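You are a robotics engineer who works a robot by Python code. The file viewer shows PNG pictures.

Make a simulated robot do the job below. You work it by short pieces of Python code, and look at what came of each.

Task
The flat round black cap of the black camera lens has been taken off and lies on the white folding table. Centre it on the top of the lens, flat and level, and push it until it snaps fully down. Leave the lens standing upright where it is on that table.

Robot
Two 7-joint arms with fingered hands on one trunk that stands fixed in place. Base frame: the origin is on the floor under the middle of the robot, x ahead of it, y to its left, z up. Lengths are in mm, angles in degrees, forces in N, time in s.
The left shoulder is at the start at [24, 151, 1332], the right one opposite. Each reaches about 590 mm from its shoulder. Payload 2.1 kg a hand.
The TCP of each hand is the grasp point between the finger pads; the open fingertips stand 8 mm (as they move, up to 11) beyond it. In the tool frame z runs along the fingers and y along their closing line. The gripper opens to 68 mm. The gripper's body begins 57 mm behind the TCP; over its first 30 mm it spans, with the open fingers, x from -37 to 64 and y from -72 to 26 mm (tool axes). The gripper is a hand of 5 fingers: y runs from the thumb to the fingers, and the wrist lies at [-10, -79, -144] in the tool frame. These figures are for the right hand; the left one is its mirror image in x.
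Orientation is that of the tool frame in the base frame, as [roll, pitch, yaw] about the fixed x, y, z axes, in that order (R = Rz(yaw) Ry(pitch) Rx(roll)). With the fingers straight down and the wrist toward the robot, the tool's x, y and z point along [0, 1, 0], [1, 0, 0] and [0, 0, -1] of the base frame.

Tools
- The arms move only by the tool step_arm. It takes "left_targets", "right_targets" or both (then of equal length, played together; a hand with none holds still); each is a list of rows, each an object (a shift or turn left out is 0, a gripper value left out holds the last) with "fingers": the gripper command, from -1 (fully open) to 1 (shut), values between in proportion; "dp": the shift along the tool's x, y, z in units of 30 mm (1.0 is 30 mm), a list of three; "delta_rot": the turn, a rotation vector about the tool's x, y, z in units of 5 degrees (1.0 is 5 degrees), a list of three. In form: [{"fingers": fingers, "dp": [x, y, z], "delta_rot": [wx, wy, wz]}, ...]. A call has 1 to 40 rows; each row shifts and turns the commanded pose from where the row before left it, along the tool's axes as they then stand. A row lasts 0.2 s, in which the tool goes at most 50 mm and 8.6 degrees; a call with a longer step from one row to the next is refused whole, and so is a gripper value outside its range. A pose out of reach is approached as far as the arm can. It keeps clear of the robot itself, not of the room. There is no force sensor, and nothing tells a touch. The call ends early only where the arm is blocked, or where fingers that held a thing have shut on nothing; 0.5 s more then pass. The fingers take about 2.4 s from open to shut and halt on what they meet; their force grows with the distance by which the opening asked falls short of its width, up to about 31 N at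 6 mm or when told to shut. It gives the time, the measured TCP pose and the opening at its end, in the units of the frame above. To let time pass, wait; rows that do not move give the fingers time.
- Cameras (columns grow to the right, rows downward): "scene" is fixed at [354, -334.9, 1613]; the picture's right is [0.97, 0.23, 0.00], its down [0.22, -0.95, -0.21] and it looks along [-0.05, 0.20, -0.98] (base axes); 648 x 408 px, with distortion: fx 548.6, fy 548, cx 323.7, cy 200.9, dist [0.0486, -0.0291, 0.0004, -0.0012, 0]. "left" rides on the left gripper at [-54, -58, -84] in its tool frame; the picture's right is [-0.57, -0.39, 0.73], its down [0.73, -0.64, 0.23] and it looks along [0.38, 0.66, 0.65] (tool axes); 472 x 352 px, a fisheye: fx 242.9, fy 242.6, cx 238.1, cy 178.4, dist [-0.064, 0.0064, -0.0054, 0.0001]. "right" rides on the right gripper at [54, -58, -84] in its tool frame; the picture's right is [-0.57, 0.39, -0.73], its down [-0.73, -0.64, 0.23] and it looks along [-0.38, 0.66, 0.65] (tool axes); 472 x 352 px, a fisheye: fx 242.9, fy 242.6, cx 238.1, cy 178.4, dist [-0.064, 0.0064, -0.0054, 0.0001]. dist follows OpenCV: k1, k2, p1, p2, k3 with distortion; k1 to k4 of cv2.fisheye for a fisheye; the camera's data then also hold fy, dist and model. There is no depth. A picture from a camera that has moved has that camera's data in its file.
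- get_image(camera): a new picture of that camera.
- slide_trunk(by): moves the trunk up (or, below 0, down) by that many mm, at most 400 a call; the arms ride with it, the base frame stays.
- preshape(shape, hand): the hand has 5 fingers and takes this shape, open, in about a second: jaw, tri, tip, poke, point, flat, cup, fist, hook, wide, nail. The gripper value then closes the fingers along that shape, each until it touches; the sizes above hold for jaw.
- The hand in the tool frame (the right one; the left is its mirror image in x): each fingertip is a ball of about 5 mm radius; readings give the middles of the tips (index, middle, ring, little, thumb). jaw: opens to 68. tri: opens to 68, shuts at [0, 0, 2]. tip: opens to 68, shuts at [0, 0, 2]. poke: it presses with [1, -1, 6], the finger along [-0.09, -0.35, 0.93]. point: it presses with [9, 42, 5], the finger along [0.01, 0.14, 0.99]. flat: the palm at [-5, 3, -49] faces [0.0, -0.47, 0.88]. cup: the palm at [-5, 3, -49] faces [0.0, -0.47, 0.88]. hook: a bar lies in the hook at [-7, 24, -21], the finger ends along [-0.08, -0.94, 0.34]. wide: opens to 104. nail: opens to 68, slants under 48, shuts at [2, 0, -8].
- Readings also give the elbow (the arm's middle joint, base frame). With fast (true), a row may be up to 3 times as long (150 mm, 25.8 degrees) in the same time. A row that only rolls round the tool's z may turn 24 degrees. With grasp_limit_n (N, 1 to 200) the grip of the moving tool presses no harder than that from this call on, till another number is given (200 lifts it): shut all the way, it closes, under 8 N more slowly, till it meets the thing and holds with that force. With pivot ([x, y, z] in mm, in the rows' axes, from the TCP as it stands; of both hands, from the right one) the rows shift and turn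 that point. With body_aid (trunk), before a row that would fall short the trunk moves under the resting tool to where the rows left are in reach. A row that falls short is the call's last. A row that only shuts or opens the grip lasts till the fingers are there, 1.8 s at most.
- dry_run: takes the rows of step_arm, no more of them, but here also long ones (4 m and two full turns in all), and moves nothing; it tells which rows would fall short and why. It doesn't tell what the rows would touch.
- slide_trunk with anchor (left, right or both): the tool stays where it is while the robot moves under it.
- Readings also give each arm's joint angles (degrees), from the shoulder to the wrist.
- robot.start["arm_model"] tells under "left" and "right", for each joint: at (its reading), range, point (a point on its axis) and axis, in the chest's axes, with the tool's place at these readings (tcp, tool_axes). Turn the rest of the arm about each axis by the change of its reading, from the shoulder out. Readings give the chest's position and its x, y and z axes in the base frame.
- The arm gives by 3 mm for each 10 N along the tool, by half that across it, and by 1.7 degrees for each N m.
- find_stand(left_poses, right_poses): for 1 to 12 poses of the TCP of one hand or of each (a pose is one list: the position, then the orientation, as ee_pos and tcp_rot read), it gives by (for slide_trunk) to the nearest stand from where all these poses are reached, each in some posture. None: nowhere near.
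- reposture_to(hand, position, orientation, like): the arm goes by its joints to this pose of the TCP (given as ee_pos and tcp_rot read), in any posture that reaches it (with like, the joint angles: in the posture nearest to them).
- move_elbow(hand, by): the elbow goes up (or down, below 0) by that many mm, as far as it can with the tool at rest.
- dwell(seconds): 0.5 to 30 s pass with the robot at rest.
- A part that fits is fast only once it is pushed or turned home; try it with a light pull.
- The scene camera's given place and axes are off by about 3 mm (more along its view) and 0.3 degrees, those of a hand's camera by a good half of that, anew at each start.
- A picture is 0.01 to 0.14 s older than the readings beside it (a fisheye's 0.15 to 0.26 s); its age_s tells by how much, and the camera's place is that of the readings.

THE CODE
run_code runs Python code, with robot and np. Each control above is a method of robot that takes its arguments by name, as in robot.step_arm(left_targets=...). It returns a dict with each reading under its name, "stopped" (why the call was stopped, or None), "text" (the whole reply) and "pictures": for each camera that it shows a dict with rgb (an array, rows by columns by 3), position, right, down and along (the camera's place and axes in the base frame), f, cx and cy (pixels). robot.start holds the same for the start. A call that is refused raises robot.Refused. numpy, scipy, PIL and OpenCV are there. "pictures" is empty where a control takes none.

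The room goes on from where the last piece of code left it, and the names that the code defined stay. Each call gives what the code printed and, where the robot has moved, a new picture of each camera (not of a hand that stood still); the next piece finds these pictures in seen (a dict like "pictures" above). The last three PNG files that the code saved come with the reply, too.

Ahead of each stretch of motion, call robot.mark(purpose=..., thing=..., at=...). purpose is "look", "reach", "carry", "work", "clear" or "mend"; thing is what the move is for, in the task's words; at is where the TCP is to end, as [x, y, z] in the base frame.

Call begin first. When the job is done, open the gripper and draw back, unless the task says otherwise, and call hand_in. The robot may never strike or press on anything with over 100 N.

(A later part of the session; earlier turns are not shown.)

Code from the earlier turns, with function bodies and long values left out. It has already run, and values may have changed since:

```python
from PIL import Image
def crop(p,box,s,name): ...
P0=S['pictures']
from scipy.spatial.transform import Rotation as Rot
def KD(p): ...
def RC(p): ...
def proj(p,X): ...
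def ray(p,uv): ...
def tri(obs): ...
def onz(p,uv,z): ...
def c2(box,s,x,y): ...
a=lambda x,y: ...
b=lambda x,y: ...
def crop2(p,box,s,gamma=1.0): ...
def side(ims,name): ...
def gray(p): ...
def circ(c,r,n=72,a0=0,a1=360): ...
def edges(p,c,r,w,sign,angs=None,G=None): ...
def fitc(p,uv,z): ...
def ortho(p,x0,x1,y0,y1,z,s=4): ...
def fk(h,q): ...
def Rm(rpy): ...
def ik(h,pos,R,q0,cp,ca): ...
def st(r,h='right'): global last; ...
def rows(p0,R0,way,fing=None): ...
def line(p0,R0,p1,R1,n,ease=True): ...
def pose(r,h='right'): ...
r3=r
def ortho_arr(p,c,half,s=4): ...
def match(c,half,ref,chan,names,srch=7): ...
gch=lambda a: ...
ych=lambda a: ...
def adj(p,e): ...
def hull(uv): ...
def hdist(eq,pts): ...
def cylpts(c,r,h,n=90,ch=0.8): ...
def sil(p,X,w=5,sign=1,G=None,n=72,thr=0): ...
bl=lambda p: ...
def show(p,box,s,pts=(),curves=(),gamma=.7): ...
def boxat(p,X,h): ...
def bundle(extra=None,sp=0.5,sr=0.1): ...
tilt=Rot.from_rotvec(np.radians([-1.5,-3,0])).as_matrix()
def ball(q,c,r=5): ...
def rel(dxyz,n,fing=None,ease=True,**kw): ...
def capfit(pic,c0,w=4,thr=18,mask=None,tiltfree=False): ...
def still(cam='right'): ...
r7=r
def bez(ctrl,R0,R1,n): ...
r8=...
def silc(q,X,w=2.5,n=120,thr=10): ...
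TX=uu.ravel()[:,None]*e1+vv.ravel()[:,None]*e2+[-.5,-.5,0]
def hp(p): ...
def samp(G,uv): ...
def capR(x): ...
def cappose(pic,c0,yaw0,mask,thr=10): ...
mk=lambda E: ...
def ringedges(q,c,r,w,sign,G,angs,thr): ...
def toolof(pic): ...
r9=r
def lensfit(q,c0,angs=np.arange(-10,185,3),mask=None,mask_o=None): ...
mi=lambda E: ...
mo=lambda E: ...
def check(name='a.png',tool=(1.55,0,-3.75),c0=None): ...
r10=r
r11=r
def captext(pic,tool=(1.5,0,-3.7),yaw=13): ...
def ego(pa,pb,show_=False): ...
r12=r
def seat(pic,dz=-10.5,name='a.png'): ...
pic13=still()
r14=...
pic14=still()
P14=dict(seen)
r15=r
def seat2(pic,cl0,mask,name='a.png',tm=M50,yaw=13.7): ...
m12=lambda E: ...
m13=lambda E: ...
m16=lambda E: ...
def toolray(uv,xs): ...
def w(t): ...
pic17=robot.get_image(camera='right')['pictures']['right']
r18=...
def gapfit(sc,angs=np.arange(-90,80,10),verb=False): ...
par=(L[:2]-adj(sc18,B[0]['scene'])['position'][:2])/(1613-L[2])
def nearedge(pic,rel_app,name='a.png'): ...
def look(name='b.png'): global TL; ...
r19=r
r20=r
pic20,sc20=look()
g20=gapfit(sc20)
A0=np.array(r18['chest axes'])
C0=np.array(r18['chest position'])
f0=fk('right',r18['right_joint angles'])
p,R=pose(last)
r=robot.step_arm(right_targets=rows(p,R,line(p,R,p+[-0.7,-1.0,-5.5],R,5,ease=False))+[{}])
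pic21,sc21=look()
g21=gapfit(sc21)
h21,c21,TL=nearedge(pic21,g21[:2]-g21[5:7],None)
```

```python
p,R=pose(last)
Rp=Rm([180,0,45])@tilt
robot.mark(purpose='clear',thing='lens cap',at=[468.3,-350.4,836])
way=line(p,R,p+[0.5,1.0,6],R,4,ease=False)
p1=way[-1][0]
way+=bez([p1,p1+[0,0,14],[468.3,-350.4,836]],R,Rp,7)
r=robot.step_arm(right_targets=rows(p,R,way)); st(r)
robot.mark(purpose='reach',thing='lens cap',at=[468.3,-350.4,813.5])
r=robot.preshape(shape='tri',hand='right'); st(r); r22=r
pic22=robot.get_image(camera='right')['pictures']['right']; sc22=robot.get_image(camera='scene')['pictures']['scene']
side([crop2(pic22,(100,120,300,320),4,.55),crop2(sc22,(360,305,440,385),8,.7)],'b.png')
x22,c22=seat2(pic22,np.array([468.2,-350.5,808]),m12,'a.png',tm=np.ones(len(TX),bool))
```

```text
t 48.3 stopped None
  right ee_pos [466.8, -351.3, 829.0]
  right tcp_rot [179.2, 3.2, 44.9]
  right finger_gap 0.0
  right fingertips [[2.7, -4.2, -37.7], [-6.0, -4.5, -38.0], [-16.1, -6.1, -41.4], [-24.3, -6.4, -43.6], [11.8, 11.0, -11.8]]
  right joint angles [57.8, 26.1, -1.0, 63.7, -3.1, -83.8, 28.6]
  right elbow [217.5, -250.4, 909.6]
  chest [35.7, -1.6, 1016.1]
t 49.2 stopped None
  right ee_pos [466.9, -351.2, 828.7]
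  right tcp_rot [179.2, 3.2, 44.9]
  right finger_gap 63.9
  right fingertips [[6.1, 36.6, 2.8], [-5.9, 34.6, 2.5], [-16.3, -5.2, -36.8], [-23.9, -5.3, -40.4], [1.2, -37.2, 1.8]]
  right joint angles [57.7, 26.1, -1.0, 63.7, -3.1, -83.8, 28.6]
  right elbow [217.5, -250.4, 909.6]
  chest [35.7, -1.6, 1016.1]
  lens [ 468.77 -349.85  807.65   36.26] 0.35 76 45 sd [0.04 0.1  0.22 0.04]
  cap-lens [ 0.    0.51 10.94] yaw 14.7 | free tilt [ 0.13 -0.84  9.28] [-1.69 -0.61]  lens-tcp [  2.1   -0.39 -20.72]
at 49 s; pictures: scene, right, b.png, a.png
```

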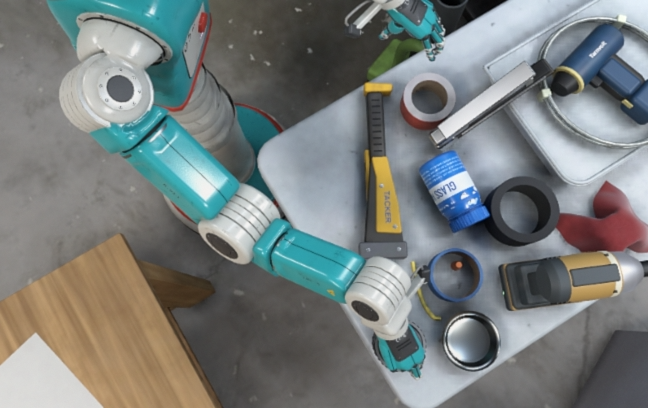

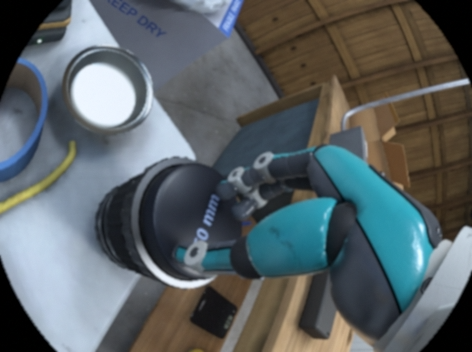

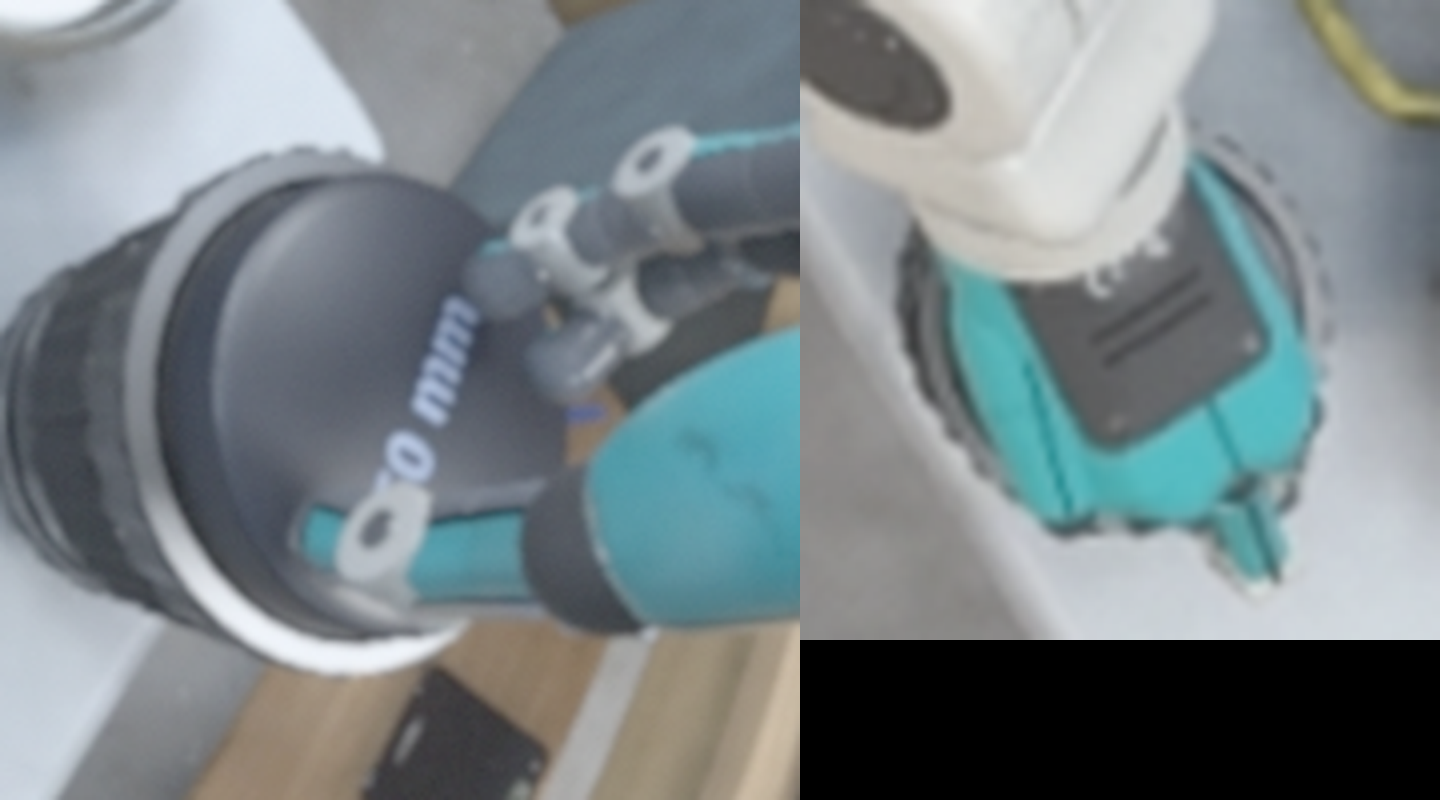

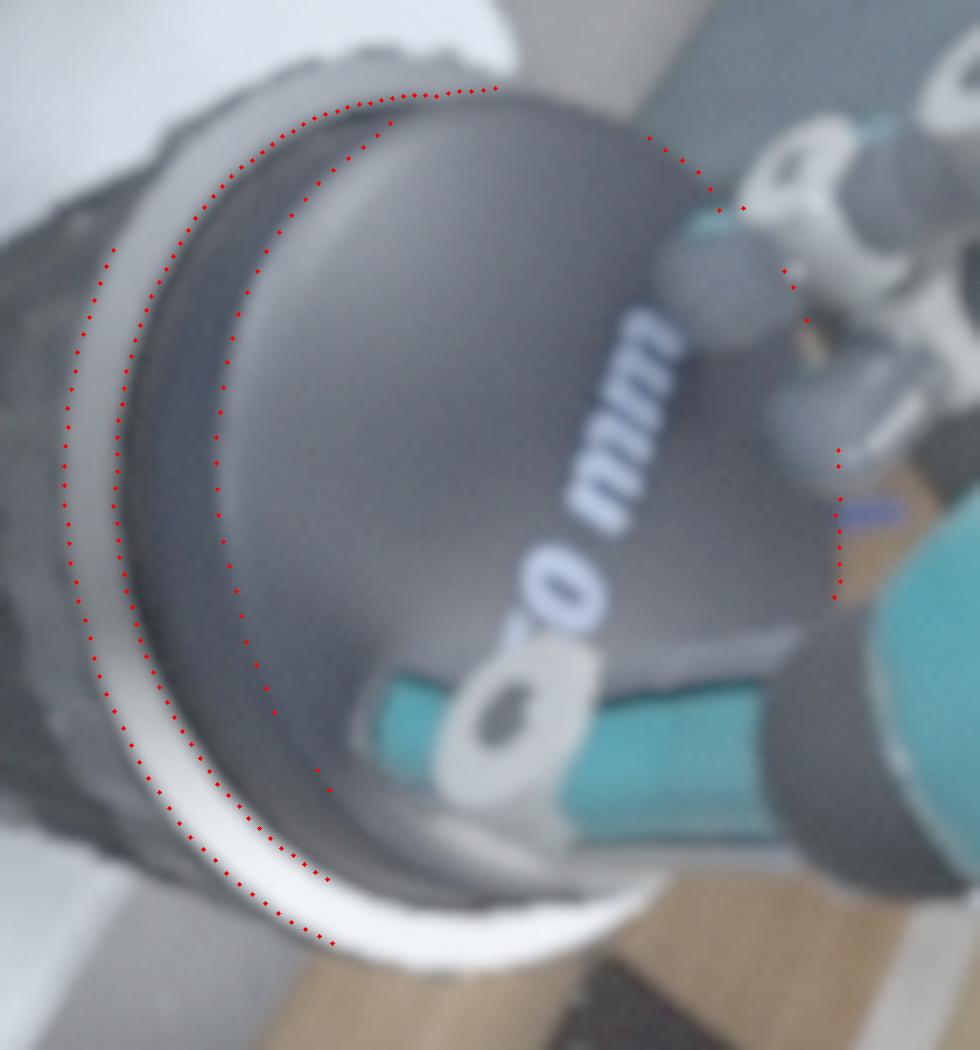

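```python
p,R=pose(last)
robot.mark(purpose='reach',thing='lens cap',at=[468,-352,814])
r=robot.step_arm(right_targets=rows(p,R,line(p,R,p+[1.0,-1.0,-14.5],R,5),-1)+[{'fingers':1.0}],grasp_limit_n=10); st(r); r23=r
pic23=robot.get_image(camera='right')['pictures']['right']; sc23=robot.get_image(camera='scene')['pictures']['scene']
if r['stopped'] is None and r['right_finger_gap']>52:
    robot.mark(purpose='work',thing='lens cap',at=[468,-352,820])
    p,R=pose(last)
    r=robot.step_arm(right_targets=rows(p,R,line(p,R,p+[0,0,6.5],R,4))+[{}]); st(r); r24=r
pic24=robot.get_image(camera='right')['pictures']['right']; sc24=robot.get_image(camera='scene')['pictures']['scene']
side([crop2(k,(50,110,290,320),3,.55) for k in (pic23,pic24)],'a.png')
Image.fromarray(np.clip(128+3*(pic24['rgb'].astype(int)-pic23['rgb']),0,255).astype(np.uint8)).resize((1180,880),Image.BICUBIC).save('b.png')
print(r22['chest axes'][2],r23['chest axes'][2],r['chest axes'][2])
```

```text
t 51.6 stopped None
  right ee_pos [468.3, -349.9, 813.0]
  right tcp_rot [179.2, 3.2, 44.9]
  right finger_gap 59.3
  right fingertips [[6.0, 35.2, 2.8], [-5.9, 32.7, 3.1], [-15.0, -5.2, -38.9], [-23.4, -4.9, -42.6], [-0.1, -32.4, 2.3]]
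  right joint angles [56.6, 25.6, -1.1, 61.6, -3.4, -80.7, 29.5]
  right elbow [215.4, -245.8, 905.7]
  chest [35.3, -1.5, 1016.2]
t 52.8 stopped None
  right ee_pos [469.2, -351.4, 818.8]
  right tcp_rot [179.4, 3.3, 45.0]
  right finger_gap 56.4
  right fingertips [[4.9, 34.5, 2.9], [-5.9, 32.7, 3.1], [-16.0, -4.4, -41.8], [-24.4, -5.3, -45.3], [0.0, -30.3, 2.4]]
  right joint angles [57.3, 25.8, -1.1, 62.0, -3.3, -81.9, 29.0]
  right elbow [217.3, -246.2, 908.1]
  chest [35.8, -0.7, 1017.4]
[0.1369, -0.001, 0.9906] [0.1364, -0.0009, 0.9906] [0.1376, -0.0015, 0.9905]
at 53 s; pictures: scene, right, a.png, b.png
```

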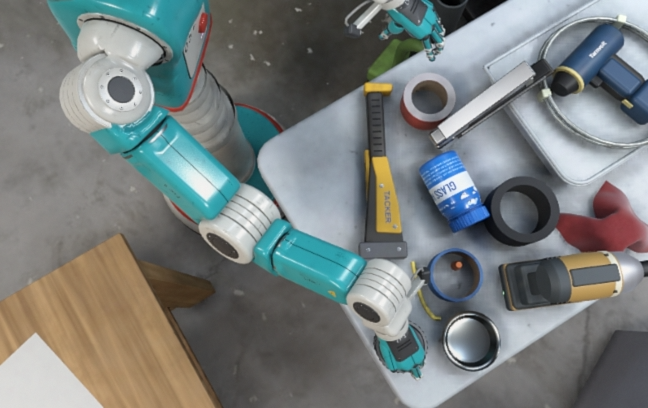

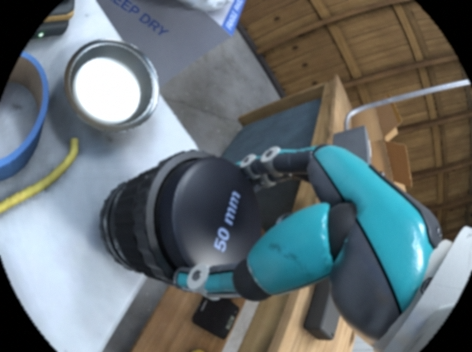

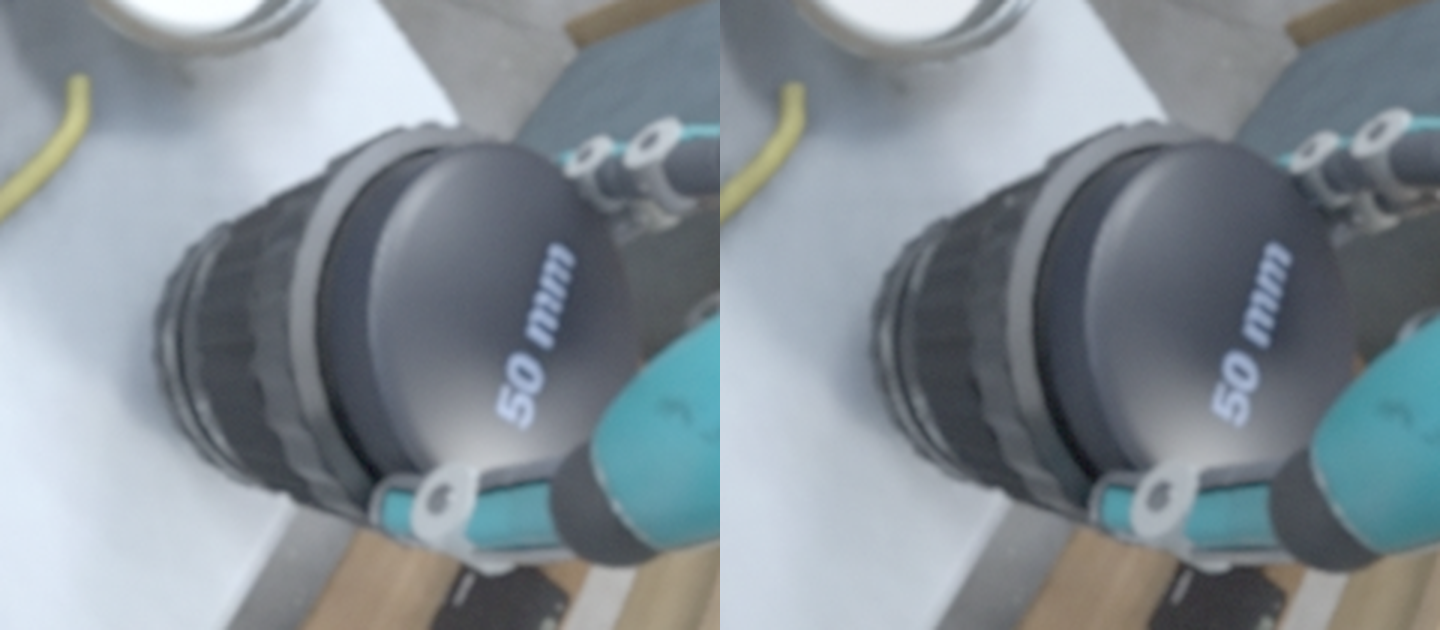

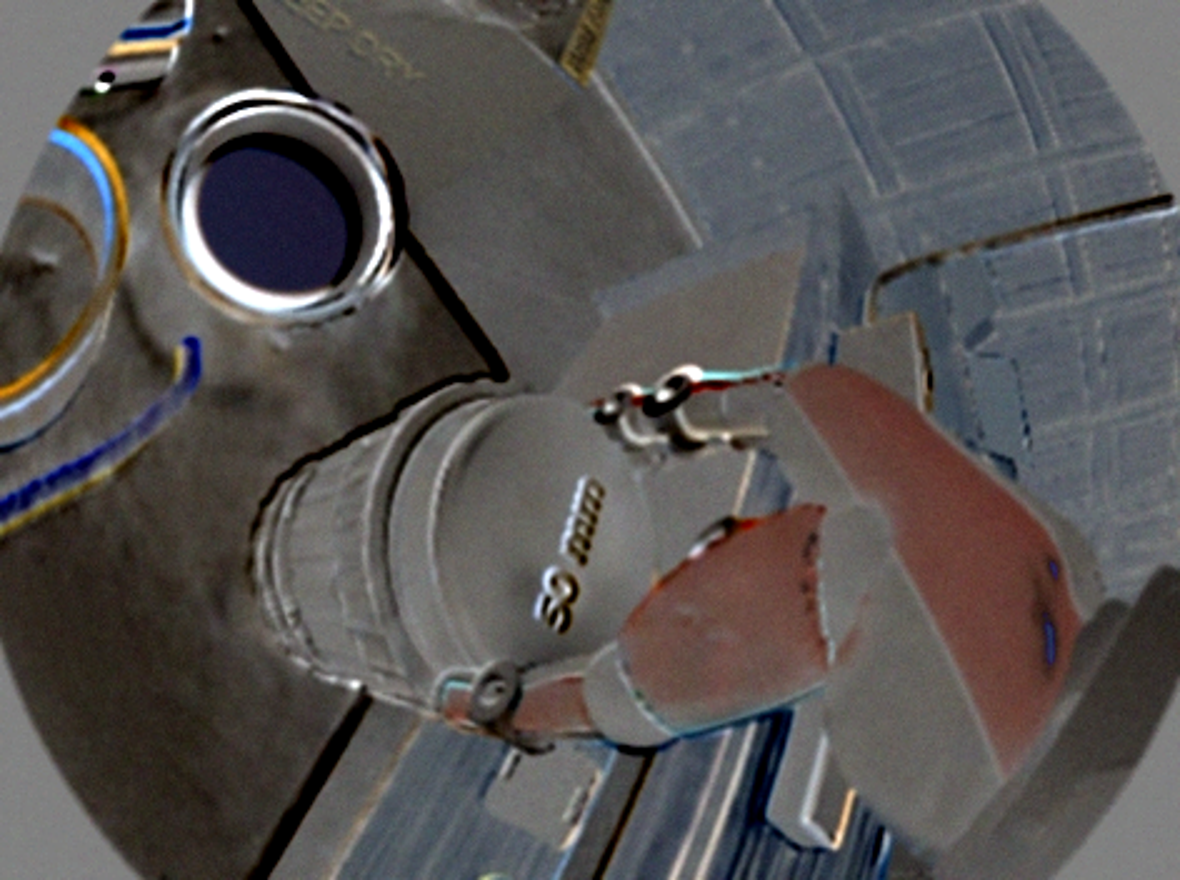

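```python
p,R=pose(last)
robot.mark(purpose='work',thing='camera lens',at=[468.5,-351,813])
r=robot.step_arm(right_targets=rows(p,R,line(p,R,p+[0,0,-6.5],R,5))); st(r); print(r['chest axes'][2])
p,R=pose(last)
robot.mark(purpose='clear',thing='lens cap',at=[395,-280,865])
way=line(p,R,p+[0,0,5],R,2,ease=False)
way+=bez([p+[0,0,5],p+[0,0,50],[440,-325,865],[395,-280,865]],R,R,10)
RR=[{'fingers':-1.0}]+rows(p,R,way,-1)
d=robot.dry_run(right_targets=RR); print(d['text'])
if d['text'].startswith('every'):
    r=robot.step_arm(right_targets=RR); st(r); r25=r
pic25=robot.get_image(camera='right')['pictures']['right']; sc25=robot.get_image(camera='scene')['pictures']['scene']
side([crop2(k,(360,305,440,385),8,.7) for k in (P0['scene'],sc25)],'a.png')
crop2(pic25,boxat(pic25,[468,-350,790],65),7,.55).save('b.png')
g25=gapfit(sc25,np.arange(0,361,10)); print('offset',g25[:2]-g25[5:7]-par*10.5)
```

```text
t 54.1 stopped None
  right ee_pos [469.4, -351.0, 813.4]
  right tcp_rot [179.2, 3.2, 44.9]
  right finger_gap 55.4
  right fingertips [[6.0, 34.2, 3.6], [-5.9, 33.1, 2.1], [-16.8, -4.5, -42.0], [-24.4, -4.4, -45.8], [-0.4, -30.9, 2.0]]
  right joint angles [56.7, 25.6, -1.0, 61.3, -3.4, -80.6, 29.4]
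  right elbow [215.2, -246.0, 903.4]
  chest [36.3, -0.9, 1018.2]
[0.137, -0.0008, 0.9906]
every row is in reach
right fingertips at the last pose, as now bent (base frame): [[422.0, -300.0, 862.0], [413.0, -308.0, 864.0], [381.0, -288.0, 908.0], [376.0, -292.0, 912.0], [372.0, -259.0, 863.0]]
t 59.6 stopped None
  right ee_pos [394.8, -279.3, 865.2]
  right tcp_rot [179.3, 3.1, 45.0]
  right finger_gap 62.6
  right fingertips [[6.3, 38.9, 2.3], [-4.9, 38.5, 2.3], [-16.7, -5.3, -36.0], [-24.0, -6.7, -41.2], [0.3, -38.8, 1.3]]
  right joint angles [43.5, 23.2, 0.0, 106.8, -5.2, -114.5, 31.6]
  right elbow [187.4, -237.9, 868.7]
  chest [35.8, -0.8, 1018.1]
  scene: cap apparent [2.89 0.9 ] r 29.97 lens shift [1.66 0.59] rel [1.23 0.31] [1.22 0.11] 0.0205
offset [-0.26  0.5 ]
at 60 s; pictures: scene, right, a.png, b.png
```

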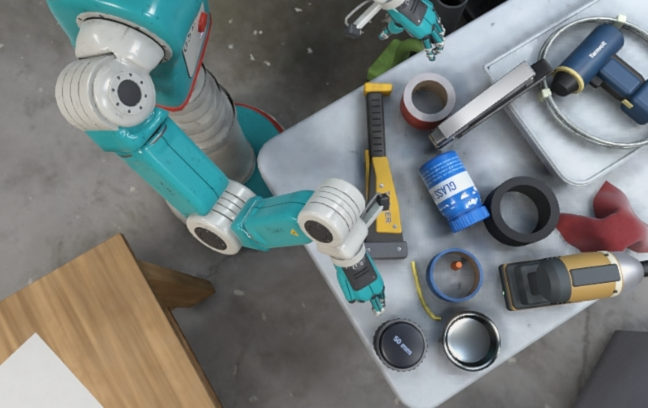

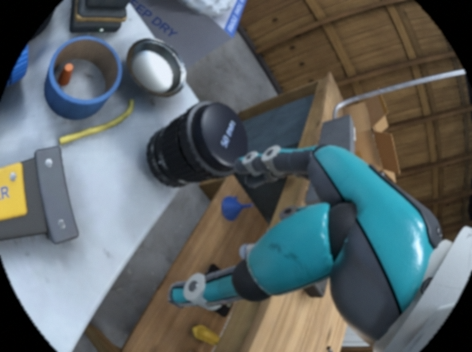

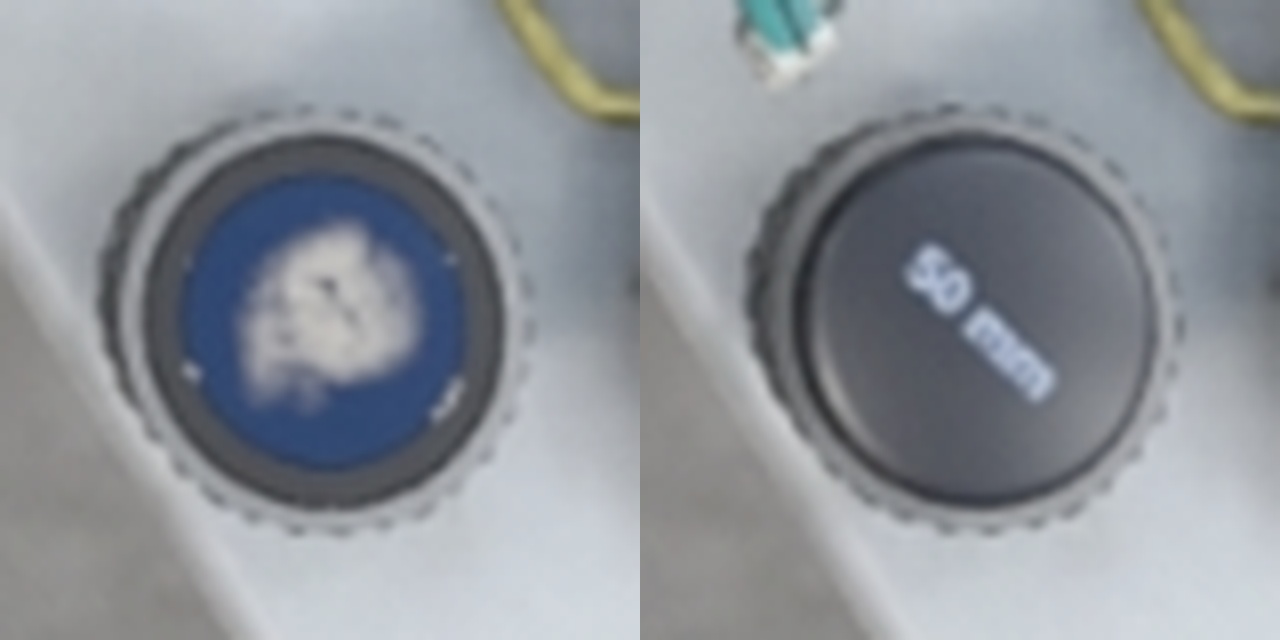

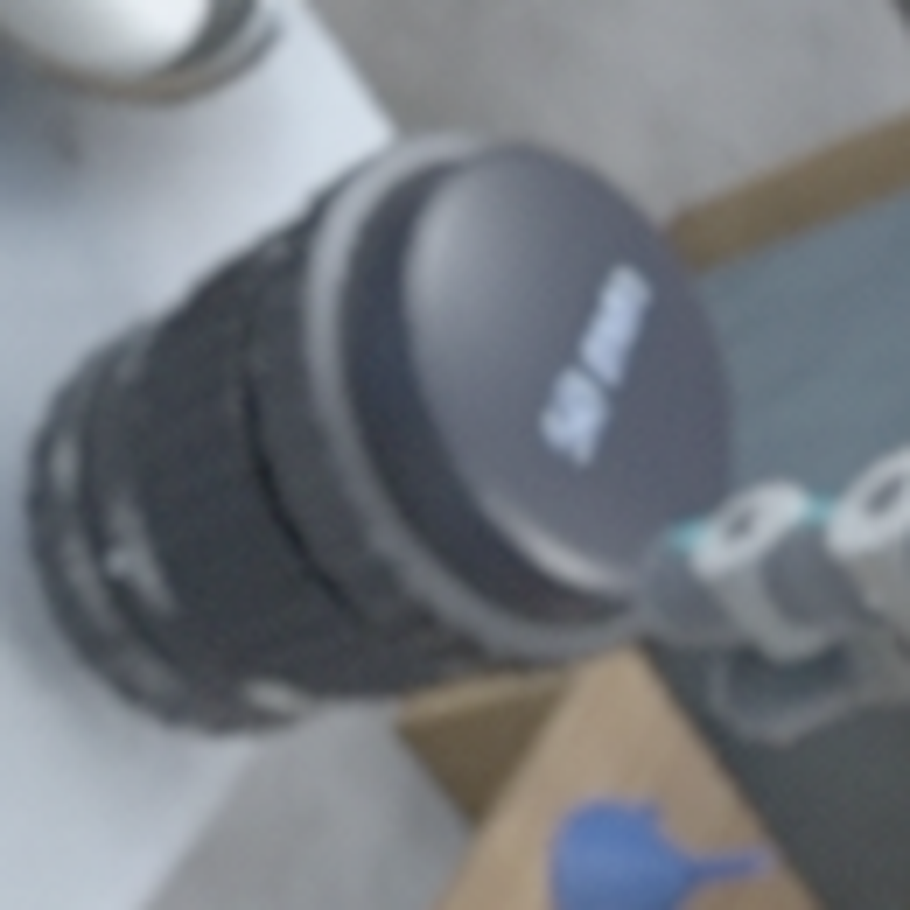

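Request:
hand_in()

```text
Handed in.
```

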